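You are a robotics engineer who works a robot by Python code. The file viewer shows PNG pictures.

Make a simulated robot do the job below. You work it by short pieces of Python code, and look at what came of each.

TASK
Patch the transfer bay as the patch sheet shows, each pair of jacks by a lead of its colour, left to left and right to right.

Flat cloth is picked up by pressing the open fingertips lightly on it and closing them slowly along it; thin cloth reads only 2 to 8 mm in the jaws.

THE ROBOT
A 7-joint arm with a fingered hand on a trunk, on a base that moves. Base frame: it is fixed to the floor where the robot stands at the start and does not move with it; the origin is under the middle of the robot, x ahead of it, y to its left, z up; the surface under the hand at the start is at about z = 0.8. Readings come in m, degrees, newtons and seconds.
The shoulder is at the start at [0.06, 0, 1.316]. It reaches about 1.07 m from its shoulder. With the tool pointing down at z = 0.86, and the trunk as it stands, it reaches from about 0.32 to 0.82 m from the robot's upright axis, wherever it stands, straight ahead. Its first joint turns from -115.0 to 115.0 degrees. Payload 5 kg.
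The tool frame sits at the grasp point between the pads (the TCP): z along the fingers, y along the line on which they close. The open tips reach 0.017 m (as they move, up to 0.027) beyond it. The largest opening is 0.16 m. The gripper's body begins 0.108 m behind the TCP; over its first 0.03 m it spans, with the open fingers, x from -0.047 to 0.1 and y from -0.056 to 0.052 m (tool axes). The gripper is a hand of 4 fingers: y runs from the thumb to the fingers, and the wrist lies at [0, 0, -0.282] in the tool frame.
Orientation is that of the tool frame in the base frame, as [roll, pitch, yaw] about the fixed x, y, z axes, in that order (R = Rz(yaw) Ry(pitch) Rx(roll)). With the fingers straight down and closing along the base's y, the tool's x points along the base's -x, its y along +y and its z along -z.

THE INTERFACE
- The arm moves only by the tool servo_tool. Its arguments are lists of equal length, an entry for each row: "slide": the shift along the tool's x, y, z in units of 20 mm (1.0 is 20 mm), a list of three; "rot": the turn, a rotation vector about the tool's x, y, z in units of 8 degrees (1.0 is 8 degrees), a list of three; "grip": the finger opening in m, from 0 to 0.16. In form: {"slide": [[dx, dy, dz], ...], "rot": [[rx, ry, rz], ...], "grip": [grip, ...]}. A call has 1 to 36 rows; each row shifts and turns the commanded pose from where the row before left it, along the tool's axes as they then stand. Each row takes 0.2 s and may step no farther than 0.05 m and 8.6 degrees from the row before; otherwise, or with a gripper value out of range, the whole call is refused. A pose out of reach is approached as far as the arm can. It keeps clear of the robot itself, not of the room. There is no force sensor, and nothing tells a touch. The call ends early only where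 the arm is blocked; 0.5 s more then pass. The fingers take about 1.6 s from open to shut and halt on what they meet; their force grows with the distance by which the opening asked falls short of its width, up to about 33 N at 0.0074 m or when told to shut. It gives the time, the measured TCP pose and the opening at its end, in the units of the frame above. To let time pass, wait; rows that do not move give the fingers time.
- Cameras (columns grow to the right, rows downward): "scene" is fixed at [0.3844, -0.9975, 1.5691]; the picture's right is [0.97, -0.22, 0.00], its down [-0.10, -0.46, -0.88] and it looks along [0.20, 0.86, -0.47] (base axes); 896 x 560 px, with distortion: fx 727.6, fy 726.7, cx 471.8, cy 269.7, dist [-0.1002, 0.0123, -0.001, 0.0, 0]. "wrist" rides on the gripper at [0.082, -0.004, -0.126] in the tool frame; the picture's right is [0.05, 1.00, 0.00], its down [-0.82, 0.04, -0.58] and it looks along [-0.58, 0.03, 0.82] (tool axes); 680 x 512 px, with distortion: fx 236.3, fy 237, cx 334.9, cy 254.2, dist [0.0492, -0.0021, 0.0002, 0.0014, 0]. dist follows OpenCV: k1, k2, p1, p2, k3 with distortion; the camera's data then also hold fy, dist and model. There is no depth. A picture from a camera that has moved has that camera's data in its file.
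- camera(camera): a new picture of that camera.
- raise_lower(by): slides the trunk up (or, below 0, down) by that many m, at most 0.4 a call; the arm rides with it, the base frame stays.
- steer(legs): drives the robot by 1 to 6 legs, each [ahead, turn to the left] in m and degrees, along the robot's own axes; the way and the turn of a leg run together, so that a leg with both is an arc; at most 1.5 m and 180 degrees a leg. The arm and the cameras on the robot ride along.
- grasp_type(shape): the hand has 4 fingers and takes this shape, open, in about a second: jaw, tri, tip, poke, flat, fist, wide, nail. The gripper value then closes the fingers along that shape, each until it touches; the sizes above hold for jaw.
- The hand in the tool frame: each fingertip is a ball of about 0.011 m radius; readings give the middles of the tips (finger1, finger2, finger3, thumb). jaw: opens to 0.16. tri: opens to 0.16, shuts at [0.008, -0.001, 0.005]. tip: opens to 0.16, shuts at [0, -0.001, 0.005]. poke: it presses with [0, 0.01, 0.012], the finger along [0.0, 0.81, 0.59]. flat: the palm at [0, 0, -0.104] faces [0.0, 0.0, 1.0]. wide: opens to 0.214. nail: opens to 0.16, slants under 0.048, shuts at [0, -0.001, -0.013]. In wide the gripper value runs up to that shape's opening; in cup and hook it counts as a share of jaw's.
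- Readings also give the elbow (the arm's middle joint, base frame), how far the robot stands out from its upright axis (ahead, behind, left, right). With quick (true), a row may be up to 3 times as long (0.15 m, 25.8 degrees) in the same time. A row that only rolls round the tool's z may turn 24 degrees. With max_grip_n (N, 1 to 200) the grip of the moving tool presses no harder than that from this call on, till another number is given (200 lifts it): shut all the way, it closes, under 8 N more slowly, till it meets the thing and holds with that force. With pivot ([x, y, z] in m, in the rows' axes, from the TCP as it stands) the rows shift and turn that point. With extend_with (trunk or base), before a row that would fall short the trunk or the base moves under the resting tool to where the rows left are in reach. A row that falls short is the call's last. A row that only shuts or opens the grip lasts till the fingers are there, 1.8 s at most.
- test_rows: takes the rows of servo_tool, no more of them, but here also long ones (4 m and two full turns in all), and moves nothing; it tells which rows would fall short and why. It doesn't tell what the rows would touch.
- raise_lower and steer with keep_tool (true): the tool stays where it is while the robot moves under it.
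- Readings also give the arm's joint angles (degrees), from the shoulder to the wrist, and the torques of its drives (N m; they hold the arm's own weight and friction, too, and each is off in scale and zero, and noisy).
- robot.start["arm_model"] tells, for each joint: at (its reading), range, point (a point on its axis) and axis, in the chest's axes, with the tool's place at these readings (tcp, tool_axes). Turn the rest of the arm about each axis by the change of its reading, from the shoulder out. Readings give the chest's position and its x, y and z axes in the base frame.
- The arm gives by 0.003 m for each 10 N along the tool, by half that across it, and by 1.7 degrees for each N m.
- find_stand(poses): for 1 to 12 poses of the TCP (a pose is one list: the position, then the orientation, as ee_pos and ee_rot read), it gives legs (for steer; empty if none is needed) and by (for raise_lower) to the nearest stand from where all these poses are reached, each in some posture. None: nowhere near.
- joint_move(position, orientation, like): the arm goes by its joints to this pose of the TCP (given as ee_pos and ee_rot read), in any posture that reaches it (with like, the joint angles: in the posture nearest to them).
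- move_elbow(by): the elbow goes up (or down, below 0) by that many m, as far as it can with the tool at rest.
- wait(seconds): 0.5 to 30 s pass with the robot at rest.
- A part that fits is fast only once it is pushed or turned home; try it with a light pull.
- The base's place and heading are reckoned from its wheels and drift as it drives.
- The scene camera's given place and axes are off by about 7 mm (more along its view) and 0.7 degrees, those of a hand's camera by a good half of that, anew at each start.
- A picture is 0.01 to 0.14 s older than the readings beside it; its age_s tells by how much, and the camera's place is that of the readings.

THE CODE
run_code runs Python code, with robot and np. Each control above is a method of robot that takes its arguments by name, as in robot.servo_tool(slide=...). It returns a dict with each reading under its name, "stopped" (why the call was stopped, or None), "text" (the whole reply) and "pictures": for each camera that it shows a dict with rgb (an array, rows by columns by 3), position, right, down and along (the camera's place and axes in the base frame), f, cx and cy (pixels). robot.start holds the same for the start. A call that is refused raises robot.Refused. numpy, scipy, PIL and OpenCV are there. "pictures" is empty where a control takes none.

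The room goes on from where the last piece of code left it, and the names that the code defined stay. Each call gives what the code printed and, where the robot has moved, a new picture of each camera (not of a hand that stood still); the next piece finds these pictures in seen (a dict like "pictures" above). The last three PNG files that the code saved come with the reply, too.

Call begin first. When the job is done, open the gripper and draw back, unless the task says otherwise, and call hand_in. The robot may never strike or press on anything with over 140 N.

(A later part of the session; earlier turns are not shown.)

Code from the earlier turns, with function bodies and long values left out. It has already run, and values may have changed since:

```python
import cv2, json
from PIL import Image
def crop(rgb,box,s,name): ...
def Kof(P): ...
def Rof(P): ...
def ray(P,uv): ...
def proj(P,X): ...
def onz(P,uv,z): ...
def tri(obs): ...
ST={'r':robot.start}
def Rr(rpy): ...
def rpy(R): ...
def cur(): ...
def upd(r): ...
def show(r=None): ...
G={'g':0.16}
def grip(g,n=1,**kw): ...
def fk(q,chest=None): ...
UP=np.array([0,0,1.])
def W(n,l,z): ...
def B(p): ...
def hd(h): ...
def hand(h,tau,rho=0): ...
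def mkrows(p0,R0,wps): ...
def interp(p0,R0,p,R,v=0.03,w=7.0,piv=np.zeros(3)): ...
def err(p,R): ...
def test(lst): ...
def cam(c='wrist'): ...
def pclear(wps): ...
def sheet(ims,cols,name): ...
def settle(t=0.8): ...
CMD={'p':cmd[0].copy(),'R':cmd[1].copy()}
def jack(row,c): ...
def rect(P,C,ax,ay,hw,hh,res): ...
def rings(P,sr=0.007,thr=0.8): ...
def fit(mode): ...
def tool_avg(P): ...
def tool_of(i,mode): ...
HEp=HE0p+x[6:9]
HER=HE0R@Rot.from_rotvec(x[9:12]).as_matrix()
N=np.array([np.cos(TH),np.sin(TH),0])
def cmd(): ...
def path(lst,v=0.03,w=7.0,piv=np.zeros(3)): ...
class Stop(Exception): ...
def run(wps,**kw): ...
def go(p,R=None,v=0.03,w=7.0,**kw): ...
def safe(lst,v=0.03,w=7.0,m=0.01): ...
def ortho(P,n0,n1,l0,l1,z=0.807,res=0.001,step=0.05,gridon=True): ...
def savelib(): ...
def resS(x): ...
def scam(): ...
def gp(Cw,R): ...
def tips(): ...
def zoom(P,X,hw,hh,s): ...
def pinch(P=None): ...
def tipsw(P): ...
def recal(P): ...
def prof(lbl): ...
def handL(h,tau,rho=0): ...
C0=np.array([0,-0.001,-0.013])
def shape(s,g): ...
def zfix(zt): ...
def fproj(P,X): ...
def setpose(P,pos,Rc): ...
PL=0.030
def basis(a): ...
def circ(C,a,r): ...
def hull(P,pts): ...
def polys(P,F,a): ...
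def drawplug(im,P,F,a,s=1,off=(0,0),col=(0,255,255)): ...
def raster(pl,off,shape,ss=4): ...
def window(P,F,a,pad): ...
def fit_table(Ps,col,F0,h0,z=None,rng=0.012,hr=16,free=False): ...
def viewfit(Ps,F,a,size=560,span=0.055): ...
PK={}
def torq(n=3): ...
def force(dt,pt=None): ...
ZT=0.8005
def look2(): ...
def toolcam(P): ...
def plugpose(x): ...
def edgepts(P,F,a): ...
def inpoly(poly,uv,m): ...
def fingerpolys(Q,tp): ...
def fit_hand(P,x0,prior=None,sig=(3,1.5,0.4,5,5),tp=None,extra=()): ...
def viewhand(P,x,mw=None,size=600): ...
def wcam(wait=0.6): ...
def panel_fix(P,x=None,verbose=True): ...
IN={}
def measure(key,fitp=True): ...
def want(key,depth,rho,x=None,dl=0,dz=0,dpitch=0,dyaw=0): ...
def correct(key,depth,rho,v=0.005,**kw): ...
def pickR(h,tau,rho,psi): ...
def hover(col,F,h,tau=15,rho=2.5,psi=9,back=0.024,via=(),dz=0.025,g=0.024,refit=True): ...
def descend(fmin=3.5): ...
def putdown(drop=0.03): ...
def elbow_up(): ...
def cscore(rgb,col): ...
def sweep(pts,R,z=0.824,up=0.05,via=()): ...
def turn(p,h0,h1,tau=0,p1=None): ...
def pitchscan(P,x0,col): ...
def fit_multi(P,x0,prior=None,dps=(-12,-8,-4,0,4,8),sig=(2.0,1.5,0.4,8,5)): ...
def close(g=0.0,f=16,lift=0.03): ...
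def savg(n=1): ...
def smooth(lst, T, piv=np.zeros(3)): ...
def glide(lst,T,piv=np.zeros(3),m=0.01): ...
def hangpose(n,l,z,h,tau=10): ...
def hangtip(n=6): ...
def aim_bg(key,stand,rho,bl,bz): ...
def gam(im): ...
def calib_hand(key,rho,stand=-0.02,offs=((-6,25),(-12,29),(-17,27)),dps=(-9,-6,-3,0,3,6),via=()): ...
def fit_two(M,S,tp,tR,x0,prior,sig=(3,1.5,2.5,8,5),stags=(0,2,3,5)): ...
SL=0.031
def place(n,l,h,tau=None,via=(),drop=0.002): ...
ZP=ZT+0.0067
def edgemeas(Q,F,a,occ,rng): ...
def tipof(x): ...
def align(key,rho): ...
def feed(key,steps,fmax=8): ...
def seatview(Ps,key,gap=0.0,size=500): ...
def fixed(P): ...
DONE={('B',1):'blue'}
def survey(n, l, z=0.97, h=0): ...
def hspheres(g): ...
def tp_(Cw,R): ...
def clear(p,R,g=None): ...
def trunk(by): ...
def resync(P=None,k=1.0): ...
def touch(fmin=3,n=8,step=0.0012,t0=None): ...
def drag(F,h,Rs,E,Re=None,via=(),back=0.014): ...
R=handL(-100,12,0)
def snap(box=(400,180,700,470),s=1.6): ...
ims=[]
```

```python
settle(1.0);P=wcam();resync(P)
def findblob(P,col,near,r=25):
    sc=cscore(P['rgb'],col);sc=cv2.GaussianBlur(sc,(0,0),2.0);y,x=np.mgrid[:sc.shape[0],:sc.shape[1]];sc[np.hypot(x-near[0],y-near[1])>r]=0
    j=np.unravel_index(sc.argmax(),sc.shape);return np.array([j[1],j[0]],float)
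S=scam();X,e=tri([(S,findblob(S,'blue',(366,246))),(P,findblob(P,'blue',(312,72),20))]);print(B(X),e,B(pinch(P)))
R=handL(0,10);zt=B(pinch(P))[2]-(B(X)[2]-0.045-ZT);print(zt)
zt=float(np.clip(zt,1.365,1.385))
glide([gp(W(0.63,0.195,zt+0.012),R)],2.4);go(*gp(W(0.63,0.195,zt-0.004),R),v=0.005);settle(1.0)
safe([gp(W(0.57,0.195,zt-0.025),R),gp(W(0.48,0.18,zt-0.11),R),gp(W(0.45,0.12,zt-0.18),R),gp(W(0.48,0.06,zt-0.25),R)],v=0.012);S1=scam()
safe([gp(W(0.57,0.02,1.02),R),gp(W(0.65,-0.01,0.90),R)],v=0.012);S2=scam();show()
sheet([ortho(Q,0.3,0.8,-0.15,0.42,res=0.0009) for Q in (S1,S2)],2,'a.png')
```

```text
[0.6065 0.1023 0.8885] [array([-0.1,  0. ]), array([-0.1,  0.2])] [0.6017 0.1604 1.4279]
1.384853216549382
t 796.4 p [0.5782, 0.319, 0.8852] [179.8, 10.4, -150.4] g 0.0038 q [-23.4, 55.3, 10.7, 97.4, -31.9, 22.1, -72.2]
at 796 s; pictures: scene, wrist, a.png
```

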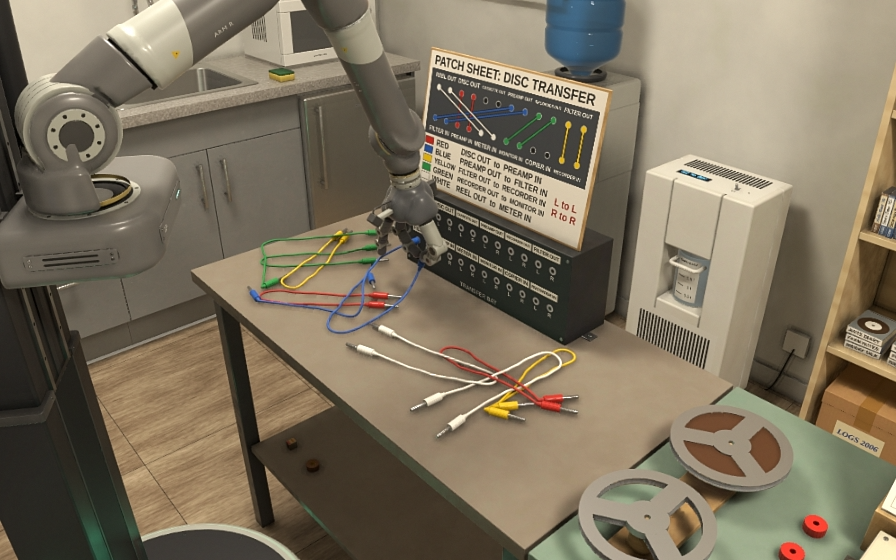

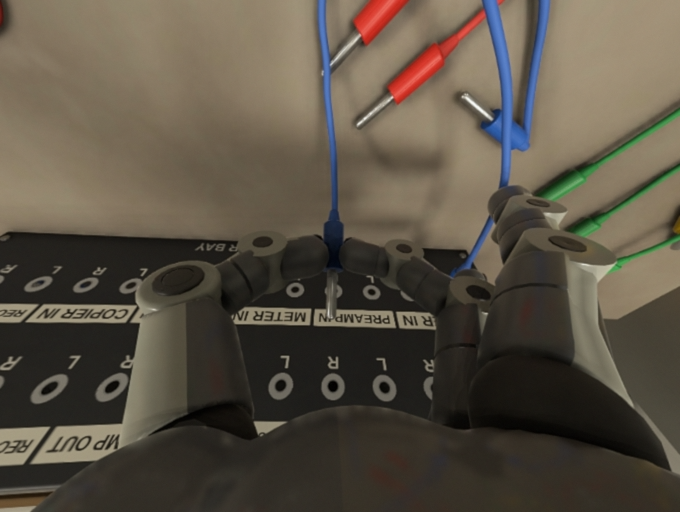

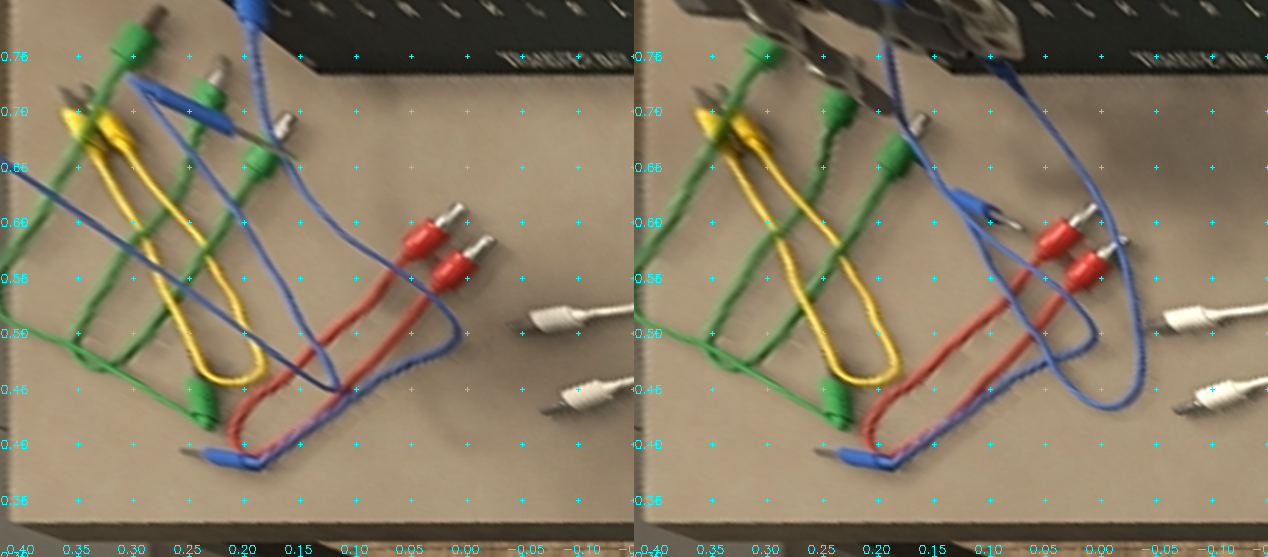

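```python
resync();R=handL(0,0,12)
safe([gp(W(0.655,-0.07,0.87),R),gp(W(0.665,-0.07,0.835),R)],v=0.008,m=0.003);go(*gp(W(0.672,-0.07,0.824),R),v=0.003,);P1=wcam()
grip(0.024,max_grip_n=200);go(CMD['p']+UP*0.035,v=0.008);safe([gp(W(0.66,-0.07,0.865),handL(0,10,3))]);P=wcam()
F,h,c,a=fit_table([P],'blue',W(0.68,-0.07,ZP),0,rng=0.018,hr=32);print(B(F),h,c);sheet(viewfit([P1,P],F,a,450),2,'a.png')
```

```text
[ 0.6911 -0.0664  0.8072] -5.670332066858377 -1.1057789073738602
at 807 s; pictures: scene, wrist, a.png
```

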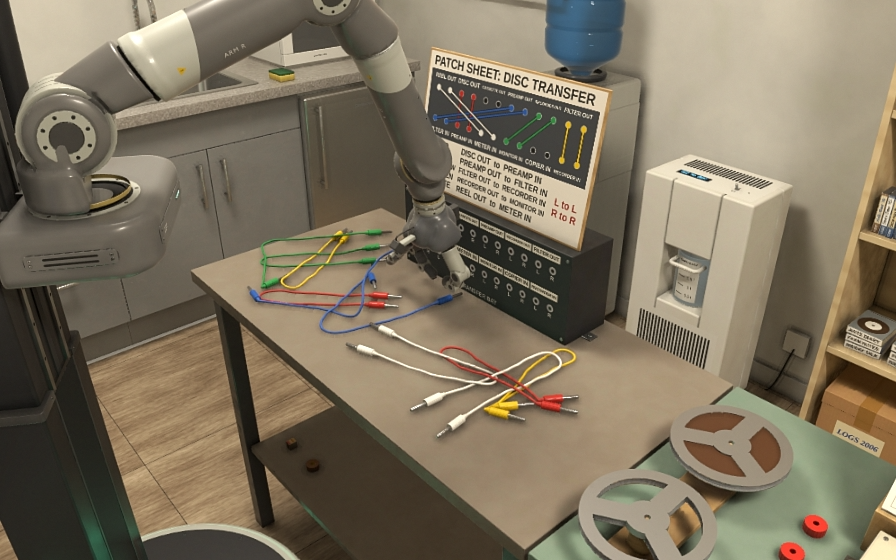

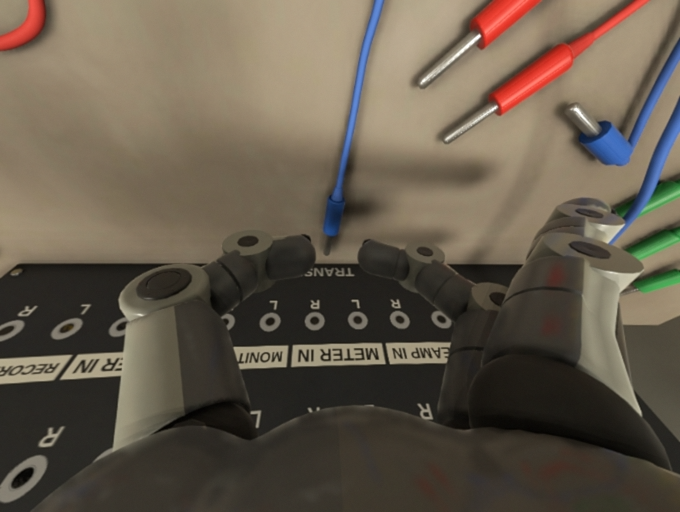

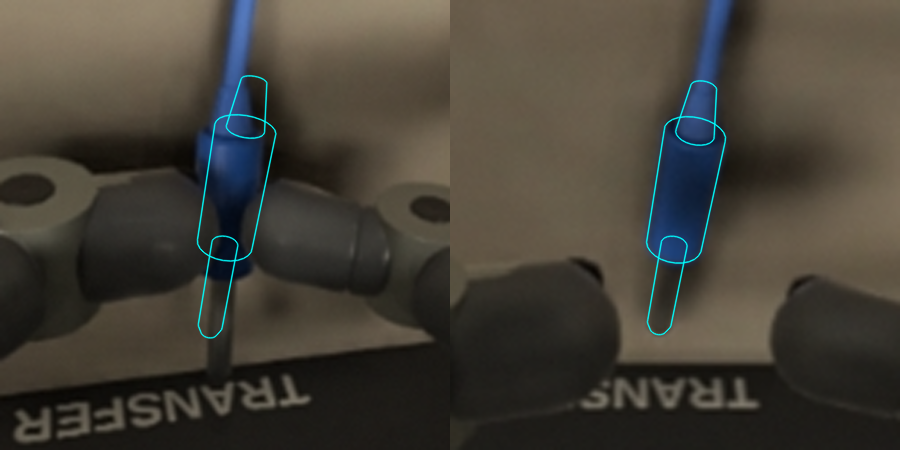

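```python
def close(g=0.0,f=9,lift=0.03):
    grip(g,max_grip_n=5);settle(0.6);w1=ST['r']['grip_width']
    go(CMD['p']+UP*0.008,v=0.004);grip(g,max_grip_n=f);go(CMD['p']+UP*(lift-0.008),v=0.008);P=wcam()
    IN['x0']=np.array([PK['back']*1000-1.5,-0.8,6.2,PK['tau']-1,-PK['psi']*0.5]);x,info,mw=fit_multi(P,IN['x0'],dps=(-4,0,4));IN['x']=x;IN['x0'][0]=0.5*(IN['x0'][0]+x[0])
    print('width',w1,ST['r']['grip_width'],'x',x.round(2),info);return [gam(viewhand(P,x,mw,450))]
def calib_hand(key,rho,stand=-0.02,offs=((-7,25),(0,29),(6,26.5)),dps=(-9,-6,-3,0,3),via=()):
    Ps=[]
    for i,(dl,dz) in enumerate(offs):
        tgt=aim_bg(key,stand,rho,dl*0.001,dz*0.001)
        if i==0: safe(list(via)+[tgt],v=0.015,w=5,m=0.004);P=wcam(0.6);resync(P,0.9);go(*tgt,v=0.008)
        else: go(*tgt,v=0.008)
        Ps.append(wcam(0.6))
    M=dict(Ps[-1]);M['rgb']=np.max([P['rgb'] for P in Ps],0);M.pop('_lin',None);IN['Ps']=Ps
    x,info,mw=fit_multi(M,IN['x'],IN['x0'],dps=dps);IN['x']=x;IN['M']=M;print('x',x.round(2),info,ST['r']['grip_width'])
    im=viewhand(M,x,mw,450);raw=zoom(toolcam(M),plugpose(x)[0]-plugpose(x)[1]*0.008,50,50,4.5)[0]
    return [gam(im),gam(raw)]
key=('B',2);rho=30
ims=hover('blue',F,h,tau=15,rho=3,psi=10,back=0.027);ims+=descend();ims+=close(lift=0.05)
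ims+=calib_hand(key,rho,via=[gp(W(0.655,-0.04,0.9),handL(3,14,25))]);ims+=align(key,rho);sheet(ims,3,'a.png');show()
```

```text
fit [ 0.6909 -0.0675  0.8072] -5.4 -1.09 shift [-0.1506 -1.08    0.    ] off [3.1421 2.2764 0.9258] [-14.0, 63.1, 13.1, 95.5, -33.2, 10.3, -78.2]
  z 0.8144 cmd 0.8145 f [-0.8  0.3  0.7]
  z 0.8127 cmd 0.8133 f [-0.2  0.1  0.6]
  z 0.8125 cmd 0.8121 f [-0.7 -0.6  3.8]
pinch-aim [-0.5 -0.4 -1. ]
  cands [(56.3, 25.4, 15.5), (56.2, 25.4, 15.5), (56.2, 25.5, 15.5)]
width 0.008 0.0049 x [25.43 -0.86  6.33 15.52 -1.2 ] {0: (2.0, 0.14), 1: (4.0, -0.06), 2: (18.0, 0.06), 3: (11.0, 0.13), 4: (3.0, 0.25), 5: (9.0, -0.06)}
  cands [(50.4, 24.7, 15.3), (50.4, 24.7, 15.3), (50.3, 24.7, 15.3), (26.8, 24.4, 12.0), (25.8, 25.5, 7.4)]
x [24.71 -1.06  6.32 15.33 -0.73] {0: (2.0, -0.12), 1: (4.0, 0.37), 2: (18.0, 0.01), 3: (11.0, -0.02), 4: (3.0, -0.03), 5: (9.0, -0.02)} 0.0042
  rings B3 B6  corr [ 0.21  0.86 -0.76] rms 0.05
  x [24.71 -1.06  6.32 15.33 -0.73] tip-hole [-10.83   1.51  -2.42] axis deg [0.5 0.8] 
  rings T2 B3 B6  corr [ 0.32  0.62 -0.51] rms 0.04
  x [24.71 -1.06  6.32 15.33 -0.73] tip-hole [-3.82  0.89  0.11] axis deg [-0.  -0.4] 
  rings T2 B3 B6  corr [-0.23  0.48 -1.07] rms 0.04
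  x [24.71 -1.06  6.32 15.33 -0.73] tip-hole [-2.85  0.36 -0.18] axis deg [-0.1 -0.3] 
t 834.8 p [0.561, 0.3997, 0.8623] [149.1, 13.3, -157.6] g 0.0042 q [5.0, 74.3, 41.4, 92.6, -29.0, 17.8, -90.0]
at 835 s; pictures: scene, wrist, a.png
```

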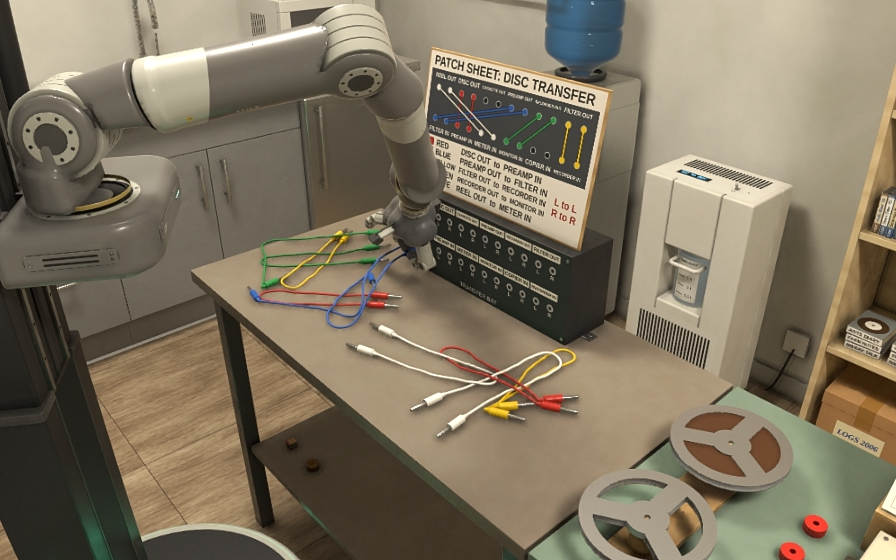

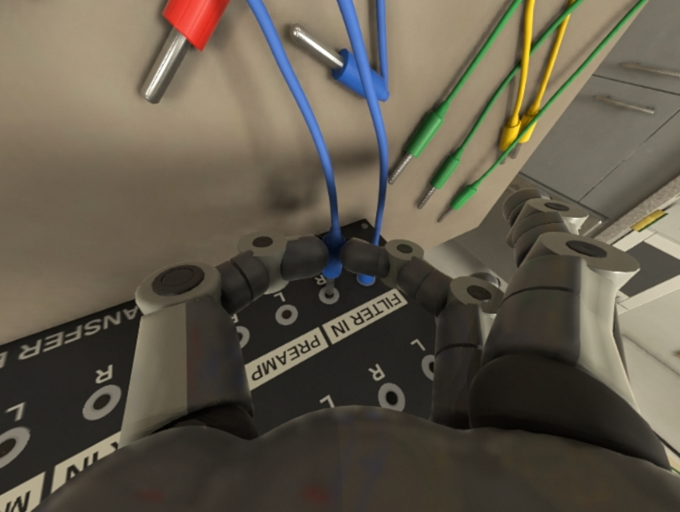

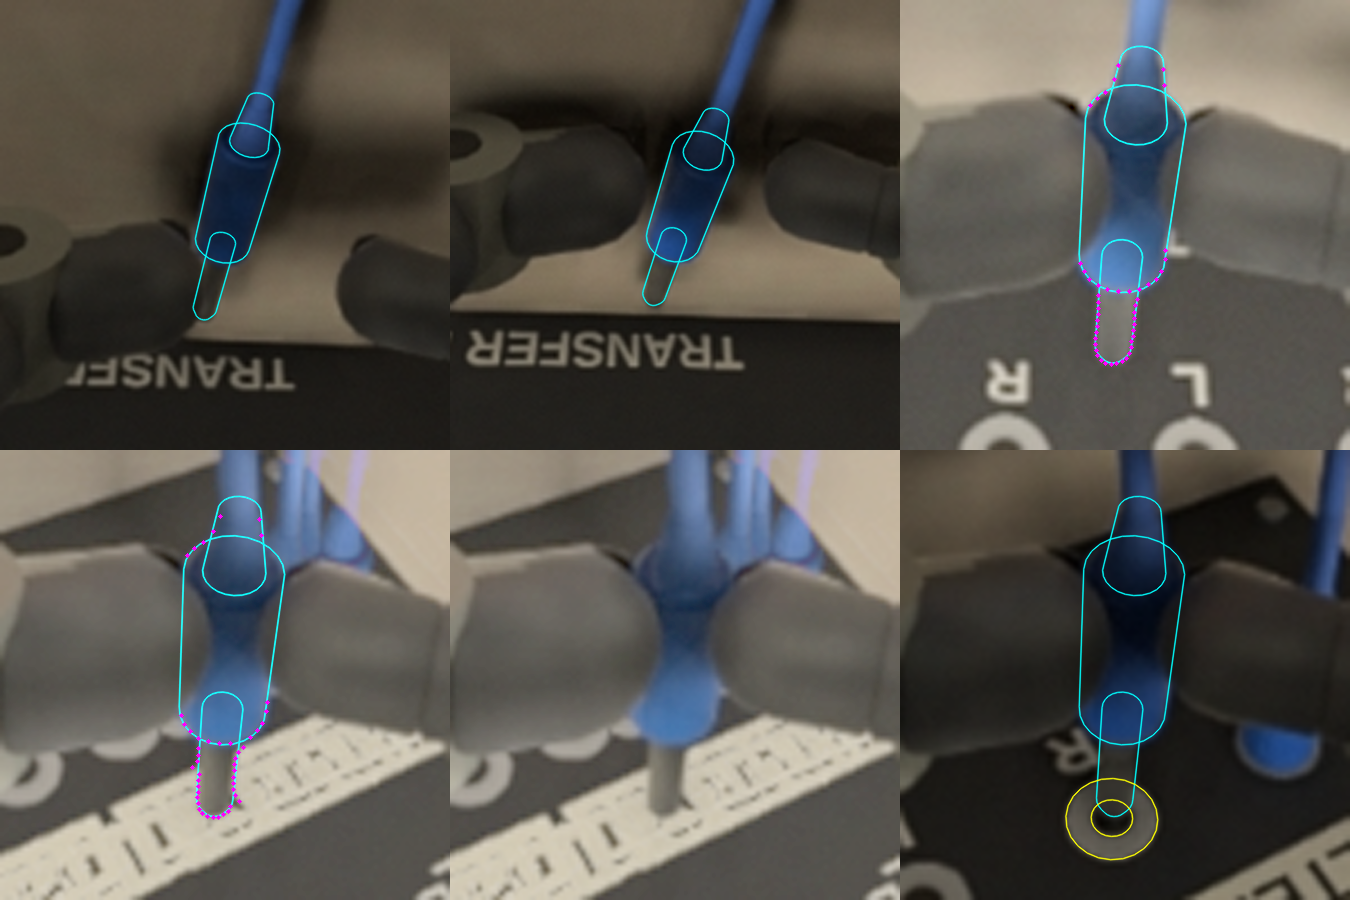

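```python
ims=feed(key,[6,4]);IN['x']=IN['x']*[1,1,1,1,0]+[0,0,0,1.5,-7];correct(key,0.012,rho,v=0.002);ims+=feed(key,[3,3],fmax=10);sheet([gam(i) for i in ims],4,'a.png')
def shoulder_pose(key,rho,dist,tau=17,psi=-6,d=2.0):
    x=np.array([0,-0.3,d,tau,psi]);return want(key,PL-dist,rho,x=x)
def relaxed():
    go(CMD['p']-N*0.0015);grip(0.017,max_grip_n=200)
relaxed();depth=IN['e'][0]*0.001-0.001;print(depth)
P=wcam();p,R,ks=panel_fix(P);off=p-CMD['p'];print(B(off)*1000)
pp,RR=shoulder_pose(key,rho,SL+(PL-depth)+0.011);go(pp-off,RR,v=0.004,w=2);P=wcam();p,R,ks=panel_fix(P);print(B(p-pp)*1000)
Q=setpose(P,p+R@HEp,R@HER);ims=seatview([Q],key,PL-depth)
grip(0.008,max_grip_n=20);P=wcam();print(ST['r']['grip_width'],tips());ims+=seatview([fixed(P)],key,PL-depth);sheet(ims,2,'b.png')
```

```text
rings T2 B3 B6  corr [0.43 0.34 0.19] rms 0.04
  x [24.71 -1.06  6.32 15.33 -0.73] tip-hole [ 0.92  0.36 -0.79] axis deg [-0.  -0.3] 
force [-0.1 -0.4  0.2] 0.0043 clear [(11.3, 's3/bay'), (24.8, 's3k/bay')]
  rings T2 B3 B6  corr [ 0.07  0.61 -0.38] rms 0.05
  x [24.71 -1.06  6.32 15.33 -0.73] tip-hole [ 5.74  0.69 -0.05] axis deg [-0.1  0.1] 
force [-0.7 -0.7  0.2] 0.0046 clear [(7.2, 's3/bay'), (20.5, 's3k/bay')]
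  rings T2 B6  corr [0.18 0.54 0.07] rms 0.02
  x [24.71 -1.06  6.32 16.83 -7.  ] tip-hole [13.59 -1.72 -0.29] axis deg [-0.2 -0.1] 
force [-3.3 -1.9 -0.7] 0.0045 clear [(9.3, 's3/bay'), (22.2, 's3k/bay')]
  rings T2 B6  corr [ 0.84  1.22 -0.08] rms 0.01
  x [24.71 -1.06  6.32 16.83 -7.  ] tip-hole [15.74 -1.49  0.02] axis deg [-0.2 -0.1] 
force [-4.1 -1.9 -0.7] 0.0048 clear [(7.5, 's3/bay'), (20.1, 's3k/bay')]
0.014738449295690938
  rings T1 T2 B6  corr [ 0.4   0.74 -0.31] rms 0.1
[-1.3885  1.8841 -2.3089]
  rings T1 T2 B2 B3 B6  corr [-0.14  0.82  0.04] rms 0.19
[-0.55   -0.567   0.6871]
0.0066 [[ 0.0295  0.1062 -0.0015]
 [-0.0005  0.0119 -0.0124]
 [-0.0302  0.1067 -0.0007]
 [ 0.0002 -0.0178 -0.0136]]
  rings T1 T2 B2 B3 B6  corr [-0.15  0.9   0.01] rms 0.16
at 853 s; pictures: scene, wrist, a.png, b.png
```

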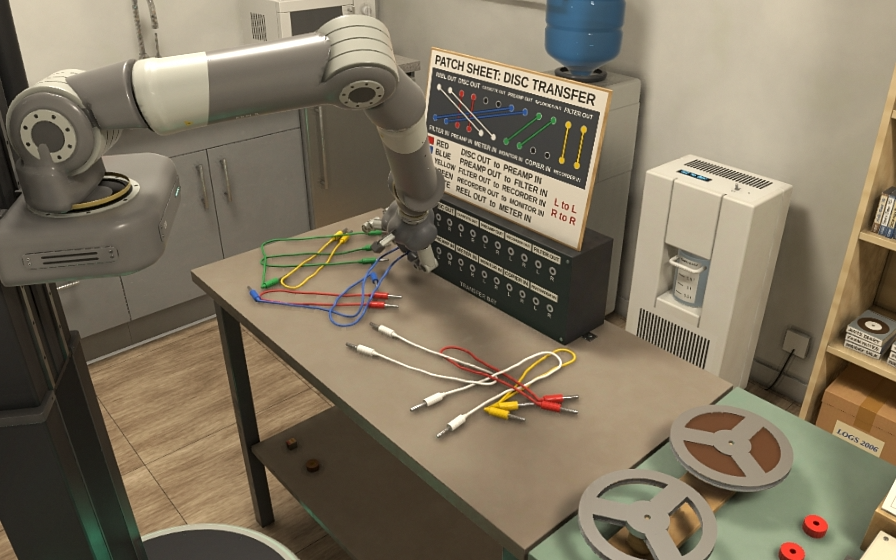

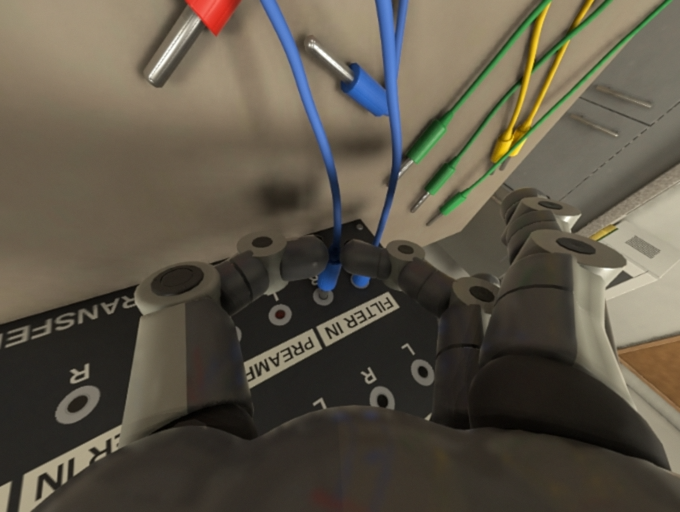

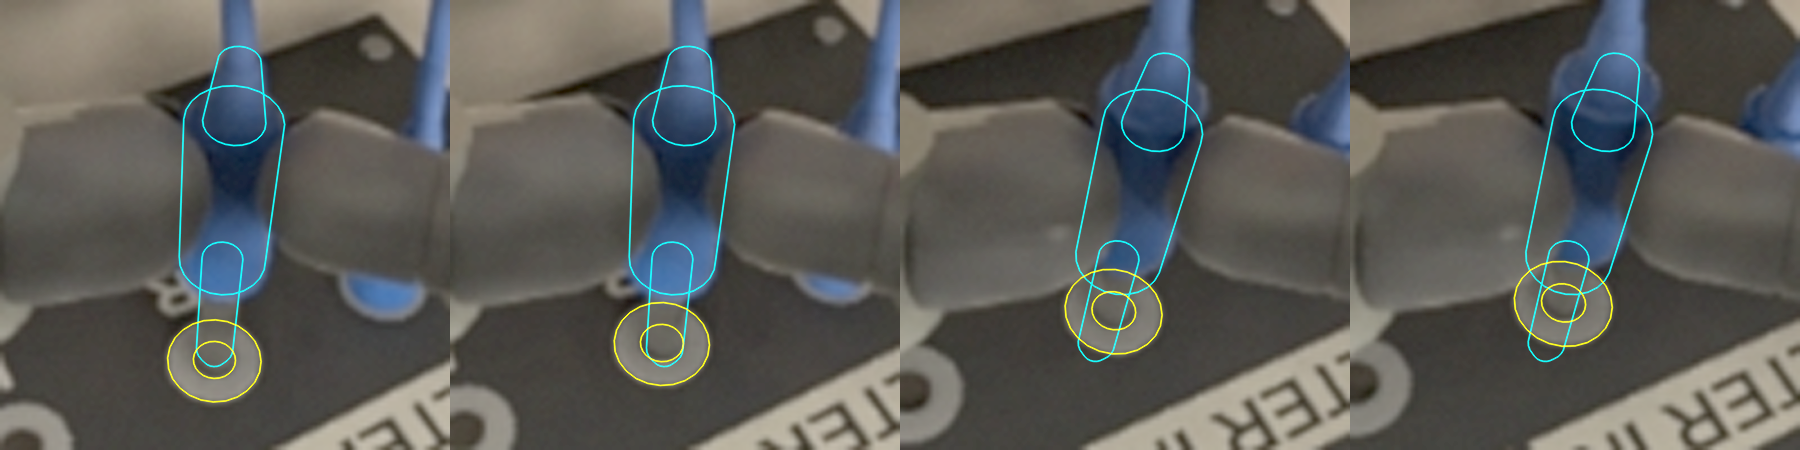

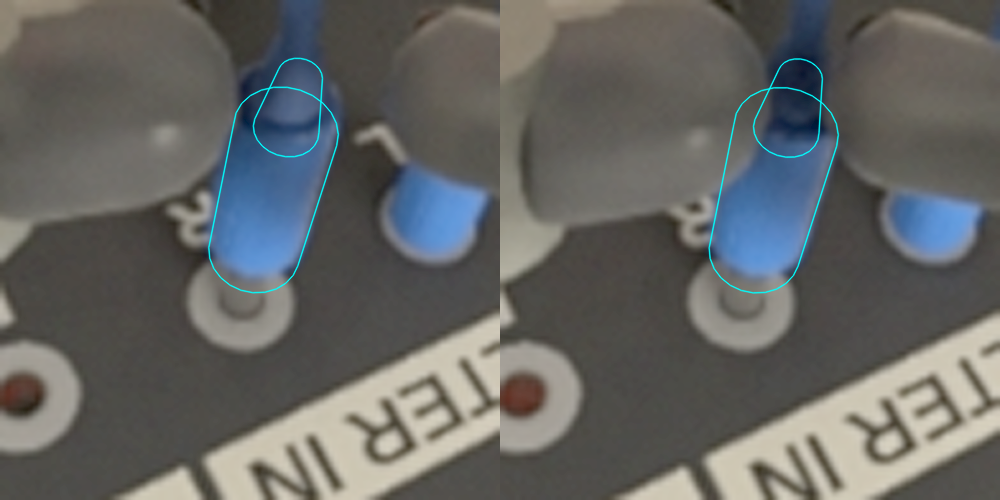

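```python
_rings=rings
SKIP=set()
def rings(P,sr=0.007,thr=0.8):
    d=_rings(P,sr,thr);return {k:v for k,v in d.items() if k not in DONE and k not in SKIP}
SKIP={key}
def push(key,steps,fmax=22,t0=None):
    t0=torq(3) if t0 is None else t0;log=[]
    for s in steps:
        go(CMD['p']+N*s*0.001,v=0.002);f=force(torq(2)-t0);P=wcam(0);p,R,ks=panel_fix(P,verbose=False);e=B(p+R@C0-jack(*key))*1000
        print('  pinch',e.round(1),'f',f.round(1),'w',ST['r']['grip_width'],'clr',[(round(c*1000),n) for c,n in clear(p,R)[:1]],len(ks));log.append((e[0],f[0]))
        if -f[0]>fmax or np.hypot(f[1],f[2])>14: break
    return setpose(P,p+R@HEp,R@HER),log
Q,log=push(key,[3]*11);sheet(seatview([Q],key,0),1,'a.png')
```

```text
pinch [-55.2  -1.    2.3] f [-0.9 -0.4 -0.1] w 0.0089 clr [(36, 'thk/table')] 4
  pinch [-51.9  -1.4   1.8] f [-0.7 -0.3 -0.1] w 0.008 clr [(33, 's3k/bay')] 4
  pinch [-48.8  -1.4   2.2] f [-1.8  0.2 -0.1] w 0.0081 clr [(30, 's3k/bay')] 4
  pinch [-46.3  -1.6   2.4] f [-3.1 -1.   0. ] w 0.0082 clr [(27, 's3k/bay')] 4
  pinch [-43.8  -2.1   2.5] f [-3.1 -0.6 -0. ] w 0.0082 clr [(25, 's3k/bay')] 3
  pinch [-40.3  -3.3   2.9] f [-1.7 -0.  -1.6] w 0.008 clr [(21, 's3k/bay')] 3
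  pinch [-36.2  -2.7   3.1] f [-1.6 -0.2 -1.6] w 0.008 clr [(17, 's3k/bay')] 2
  pinch [-34.1  -2.7   2.3] f [-2.2 -0.2 -1.3] w 0.0084 clr [(15, 's3k/bay')] 2
  pinch [-31.6  -2.5   2.6] f [-2.7 -1.5  0.1] w 0.0082 clr [(12, 's3k/bay')] 2
  pinch [-27.7  -2.8   2.7] f [-2.   0.7 -1.1] w 0.0083 clr [(9, 's3k/bay')] 1
  pinch [-25.7  -3.4   3.2] f [-2.1 -0.3 -0.2] w 0.0071 clr [(7, 's3k/bay')] 1
at 874 s; pictures: scene, wrist, a.png
```

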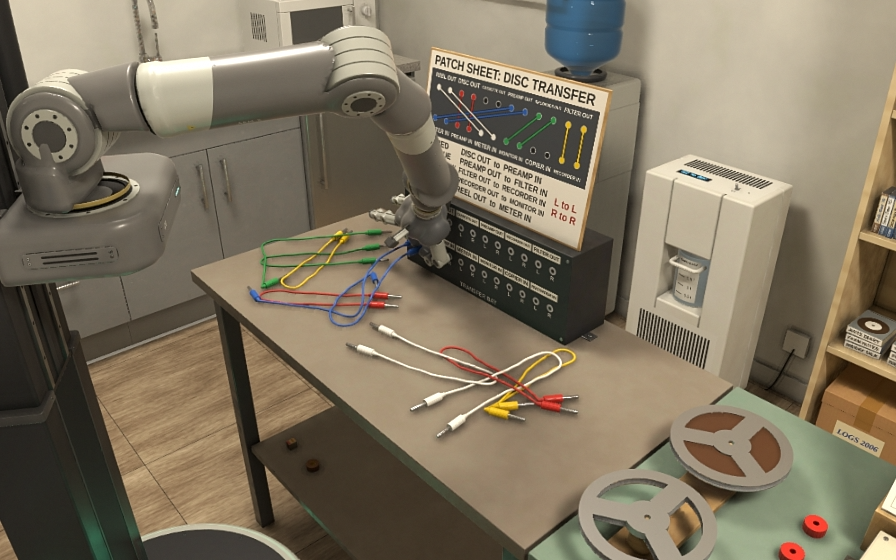

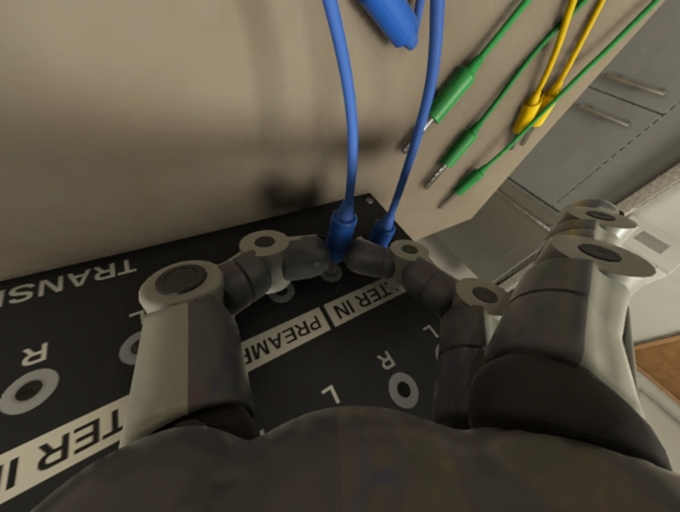

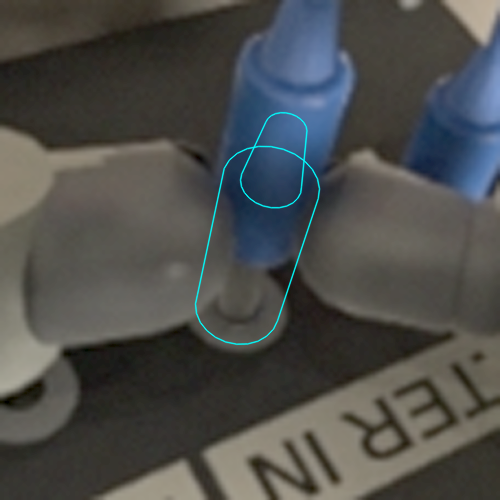

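```python
def gapfit(Q,key,col,gaps=None,tp=None):
    gaps=np.arange(-3,24,0.5) if gaps is None else gaps
    off,win=window(Q,jack(*key)-N*0.01,N,Q['f']/np.linalg.norm(jack(*key)-Q['position'])*0.02);sc=cscore(win,col);wt=1
    if Q.get('cam')=='wrist': wt=1-raster(fingerpolys(toolcam(Q),Q['tips']),off,sc.shape,2)
    c=[]
    for g in gaps:
        m=raster(polys(Q,jack(*key)-N*g*0.001,N)[:2],off,sc.shape,4);c.append((wt*m*(m-2*sc)).sum())
    return float(gaps[int(np.argmin(c))])
grip(0.018,max_grip_n=200);P=wcam();p,R,ks=panel_fix(P);off=p-CMD['p']
pp,RR=shoulder_pose(key,rho,0.064);go(pp-off,RR,v=0.004,w=2);P=wcam();p,R,ks=panel_fix(P);off=p-CMD['p'];Q=setpose(P,p+R@HEp,R@HER)
g=gapfit(Q,key,'blue');print('gap',g,B(p-pp)*1000);ims=seatview([Q],key,g*0.001)
pp,RR=shoulder_pose(key,rho,SL+g*0.001+0.009,d=1.5);go(pp-off,RR,v=0.004,w=2)
grip(0.0,max_grip_n=22);P=wcam();print(ST['r']['grip_width'],tips()[[1,3]]);ims+=seatview([fixed(P)],key,g*0.001)
Q,log=push(key,[3,3,3]);ims+=seatview([Q],key,(g-7)*0.001);sheet(ims,3,'a.png')
```

```text
rings T2  corr [-0.56  0.92  0.04] rms 0.01
  rings T1 B3 B6  corr [-0.15  1.13 -0.19] rms 0.06
gap 20.0 [ 1.1611  0.1963 -0.8308]
0.0 [[-0.0002  0.0082 -0.0128]
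 [-0.0006 -0.0143 -0.0135]]
  rings T1 B3 B6  corr [ 0.02  1.74 -0.54] rms 0.04
  pinch [-60.   -0.3   0.9] f [-2.2 -0.5  0.5] w 0.0 clr [(27, 's3/bay')] 3
  pinch [-56.9  -0.3   0.8] f [-1.3  0.4  0.4] w 0.0 clr [(24, 's3/bay')] 3
  pinch [-54.7   0.    1.3] f [-3.5 -0.2  0.3] w 0.0 clr [(22, 's3/bay')] 3
at 888 s; pictures: scene, wrist, a.png
```

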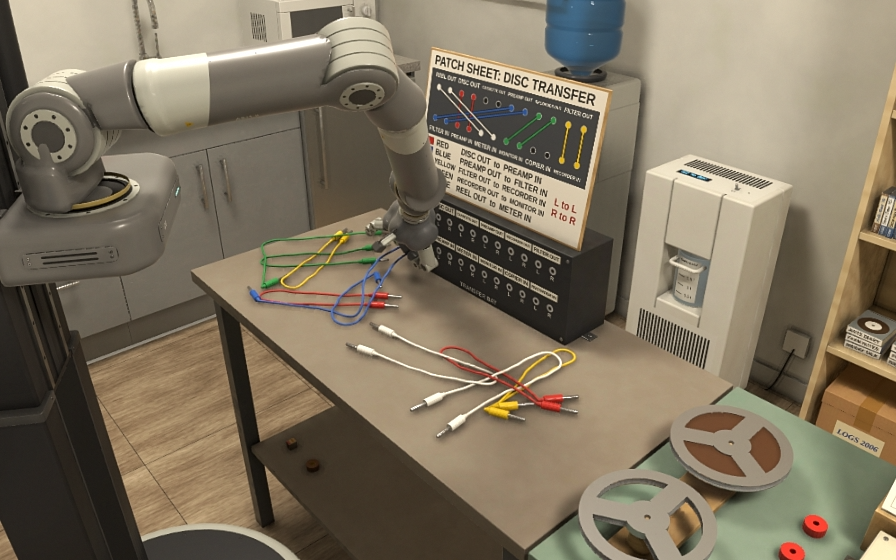

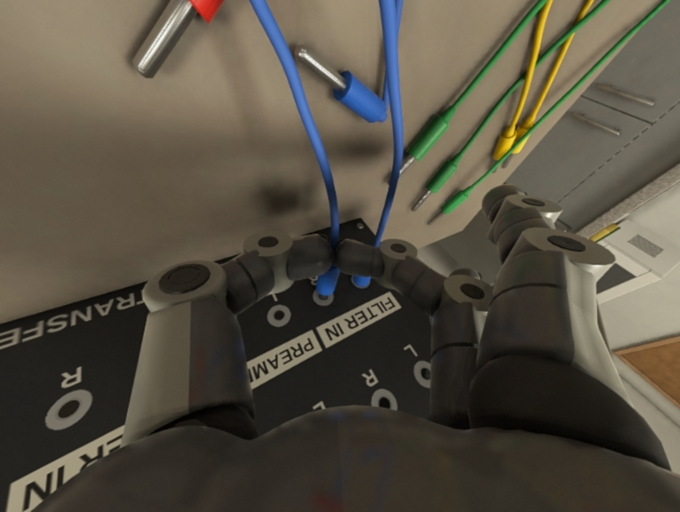

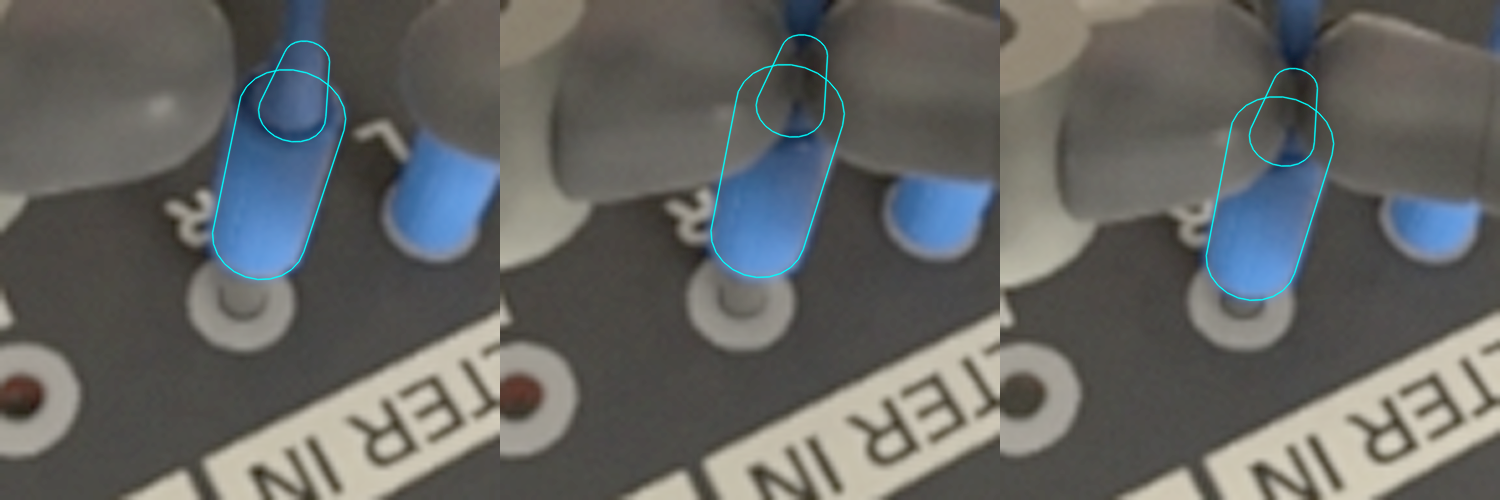

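```python
t0=np.array(torq(3));Q,log=push(key,[3,3,3,3,2,2,2,2,2,2],fmax=19,t0=t0);print('gap',gapfit(Q,key,'blue'));sheet(seatview([Q],key,0),1,'a.png')
```

```text
pinch [-53.7  -0.1   1.5] f [-2.3  0.4 -0.7] w 0.0 clr [(21, 's3/bay')] 2
  pinch [-52.2   0.3   1.4] f [-5.6 -0.7 -0.2] w 0.0 clr [(20, 's3/bay')] 2
  pinch [-51.4   0.2   1.2] f [-9.9 -1.4  1.3] w 0.0 clr [(19, 's3/bay')] 2
  pinch [-45.5  -0.2   1.2] f [-4.7  0.2  0.6] w 0.0 clr [(13, 's3/bay')] 3
  pinch [-43.5  -0.2   1.4] f [-4.7  0.2 -0.7] w 0.0 clr [(12, 's3/bay')] 3
  pinch [-41.6  -0.4   1.3] f [-4.2  1.  -1. ] w 0.0 clr [(10, 's3/bay')] 3
  pinch [-41.3  -0.4   1.3] f [-7.6  0.6 -0.7] w 0.0 clr [(10, 's3/bay')] 3
  pinch [-41.2  -0.4   1.3] f [-10.7   0.1  -0.7] w 0.0 clr [(9, 's3/bay')] 3
BIG ERROR (array([-11.0604,  -6.0321,  -1.7072]), array([0.3609, 0.4471, 0.1059])) time: 903.3
ee_pos: [0.5744, 0.4088, 0.8576]
ee_rot: [148.0, 17.4, -154.0]
grip_width: 0.0
shape: nail
fingertips: [[0.0302, 0.0947, 0.0041], [-0.0002, 0.0082, -0.0128], [-0.0306, 0.0956, 0.0043], [-0.0006, -0.0143, -0.0135]]
joint angles: [5.9, 78.3, 43.4, 88.9, -29.4, 18.2, -97.9]
joint torques: [1.43, -32.4, 15.66, -15.39, 0.05, -4.86, -0.42]
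elbow: [0.4428, -0.0098, 1.3507]
joints allow a turn about the tool's z of: [350.0, -100.0]
trunk travel left (down, up): [-0.91, 0.08]
robot x, y, heading: [0.0019, 0.0029, 0.1]
stands out: [0.636, 0.302, 0.508, 0.345]
chest position: [-0.0005, -0.0017, 1.3043]
chest axes: [[1.0, 0.0, 0.0011], [0.0, 1.0, 0.0008], [-0.0011, -0.0008, 1.0]]
Traceback (most recent call last):
  File "code78", line 2, in <module>
    t0=np.array(torq(3));Q,log=push(key,[3,3,3,3,2,2,2,2,2,2],fmax=19,t0=t0);print('gap',gapfit(Q,key,'blue'));sheet(seatview([Q],key,0),1,'a.png')
                               ~~~~^^^^^^^^^^^^^^^^^^^^^^^^^^^^^^^^^^^^^^^^^
  File "code76", line 10, in push
    go(CMD['p']+N*s*0.001,v=0.002);f=force(torq(2)-t0);P=wcam(0);p,R,ks=panel_fix(P,verbose=False);e=B(p+R@C0-jack(*key))*1000
    ~~^^^^^^^^^^^^^^^^^^^^^^^^^^^^
  File "code10", line 35, in go
    def go(p,R=None,v=0.03,w=7.0,**kw): return run(path([(p,CMD['R'] if R is None else R)],v,w),**kw)
                                               ~~~^^^^^^^^^^^^^^^^^^^^^^^^^^^^^^^^^^^^^^^^^^^^^^^^^^^
  File "code10", line 33, in run
    print('BIG ERROR',e,r['text']);raise Stop('big error')
                                   ^^^^^^^^^^^^^^^^^^^^^^^
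Stop: big error
at 903 s; pictures: scene, wrist
```

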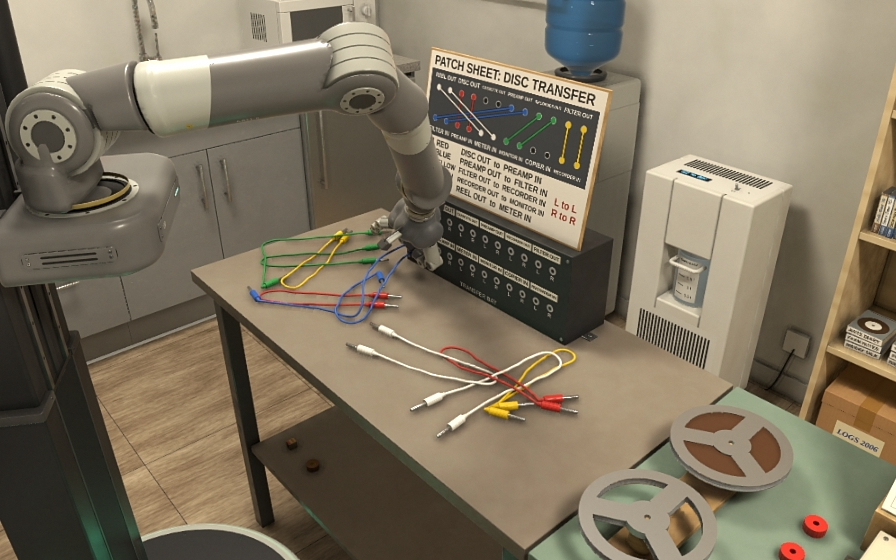

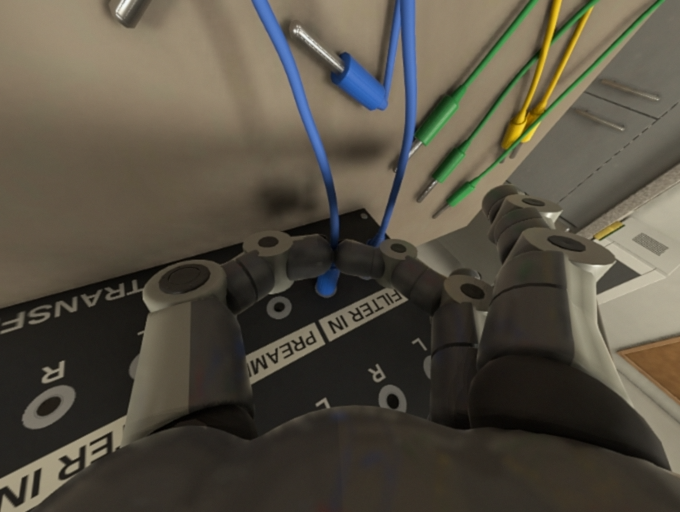

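```python
def run(wps,**kw):
    p0,R0=cmd();sl,ro=mkrows(p0,R0,wps)
    for i in range(0,len(sl),36):
        r=upd(robot.servo_tool(slide=sl[i:i+36],rot=ro[i:i+36],grip=[G['g']]*len(sl[i:i+36]),**kw))
        if r.get('stopped'):
            CMD['p'],CMD['R']=cur();print(r['text']);raise Stop(r['stopped'])
        p,R=wps[min(i+35,len(wps)-1)];CMD['p'],CMD['R']=p.copy(),R.copy()
        e=err(p,R)
        if np.linalg.norm(e[0])>22 or np.linalg.norm(e[1])>4:
            print('BIG ERROR',e,r['text']);raise Stop('big error')
    return r
def leave(key,col,back=0.010):
    go(CMD['p']-N*back,v=0.003);grip(0.019,max_grip_n=200);Rk=CMD['R']
    go(CMD['p']-N*0.004-Rk[:,2]*0.012,v=0.005);go(CMD['p']-N*0.008-Rk[:,2]*0.03,v=0.01)
    DONE[key]=col;SKIP.clear()
    safe([gp(jack(*key)+W(-0.085,0.0,0.085),handL(0,10,5))],v=0.015);P=wcam();resync(P);S=scam();Q=fixed(P)
    print('gap wrist',gapfit(Q,key,col),'scene',gapfit(S,key,col));return seatview([Q,S],key,size=450)
sheet(leave(key,'blue'),2,'a.png')
safe([(W(0.62,0.06,1.0),handL(0,0))]);print(elbow_up());P=wcam();resync(P)
Image.fromarray(ortho(P,0.33,0.75,-0.2,0.35,res=0.0005)).save('b.png')
```

```text
rings T1 T2 T3 T4 T7 T8 B6 B7 B8 B9  corr [ 0.29  0.25 -0.52] rms 0.06
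gap wrist 1.5 scene 2.5
[0.2931, 0.1751, 1.5584]
at 912 s; pictures: scene, wrist, a.png, b.png
```

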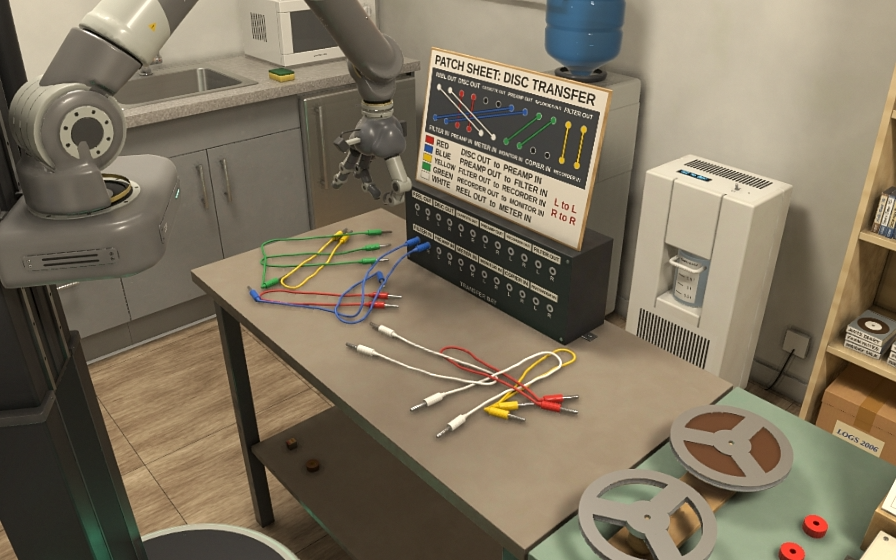

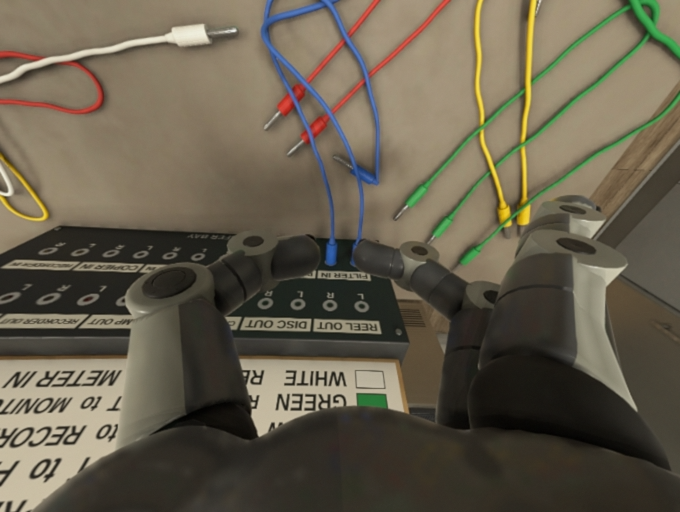

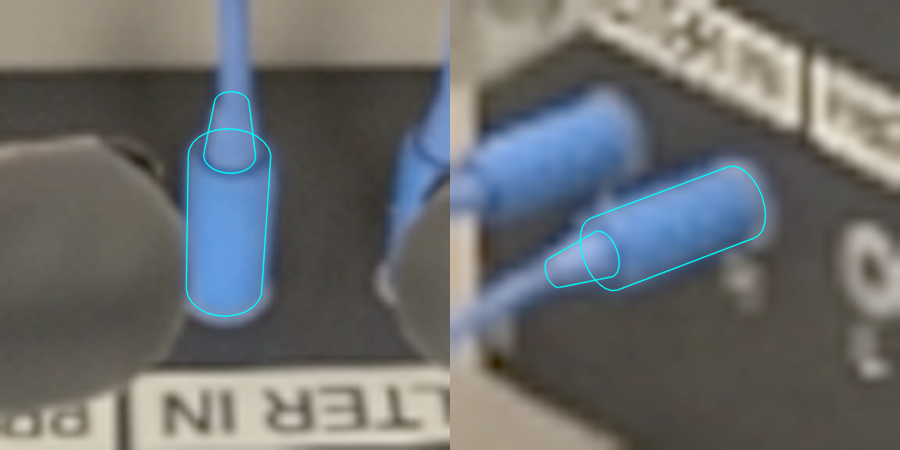

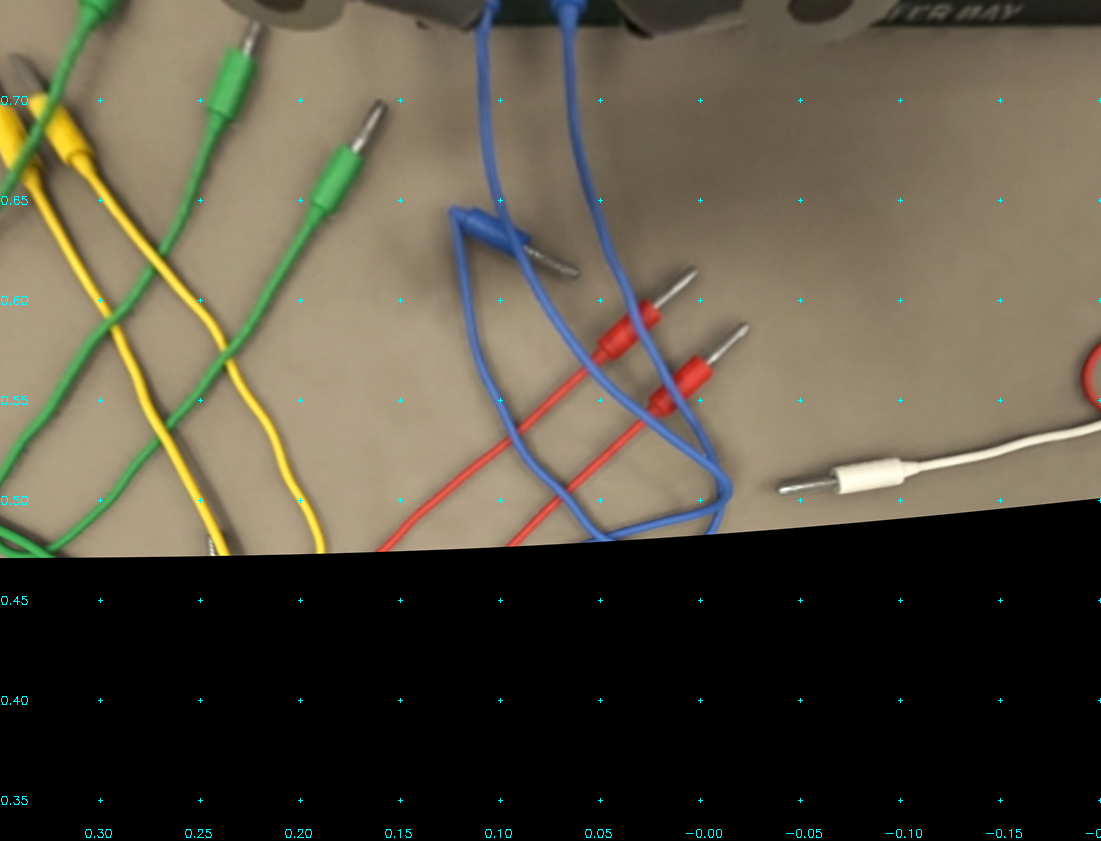

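```python
safe([(W(0.52,0.05,0.98),handL(0,0))]);P=wcam();S=scam()
Image.fromarray(ortho(P,0.32,0.62,-0.2,0.38,res=0.0005)).save('a.png')
Image.fromarray(ortho(S,0.3,0.8,-0.62,0.42,res=0.0008)).save('b.png')
```

```text
at 914 s; pictures: scene, wrist, a.png, b.png
```

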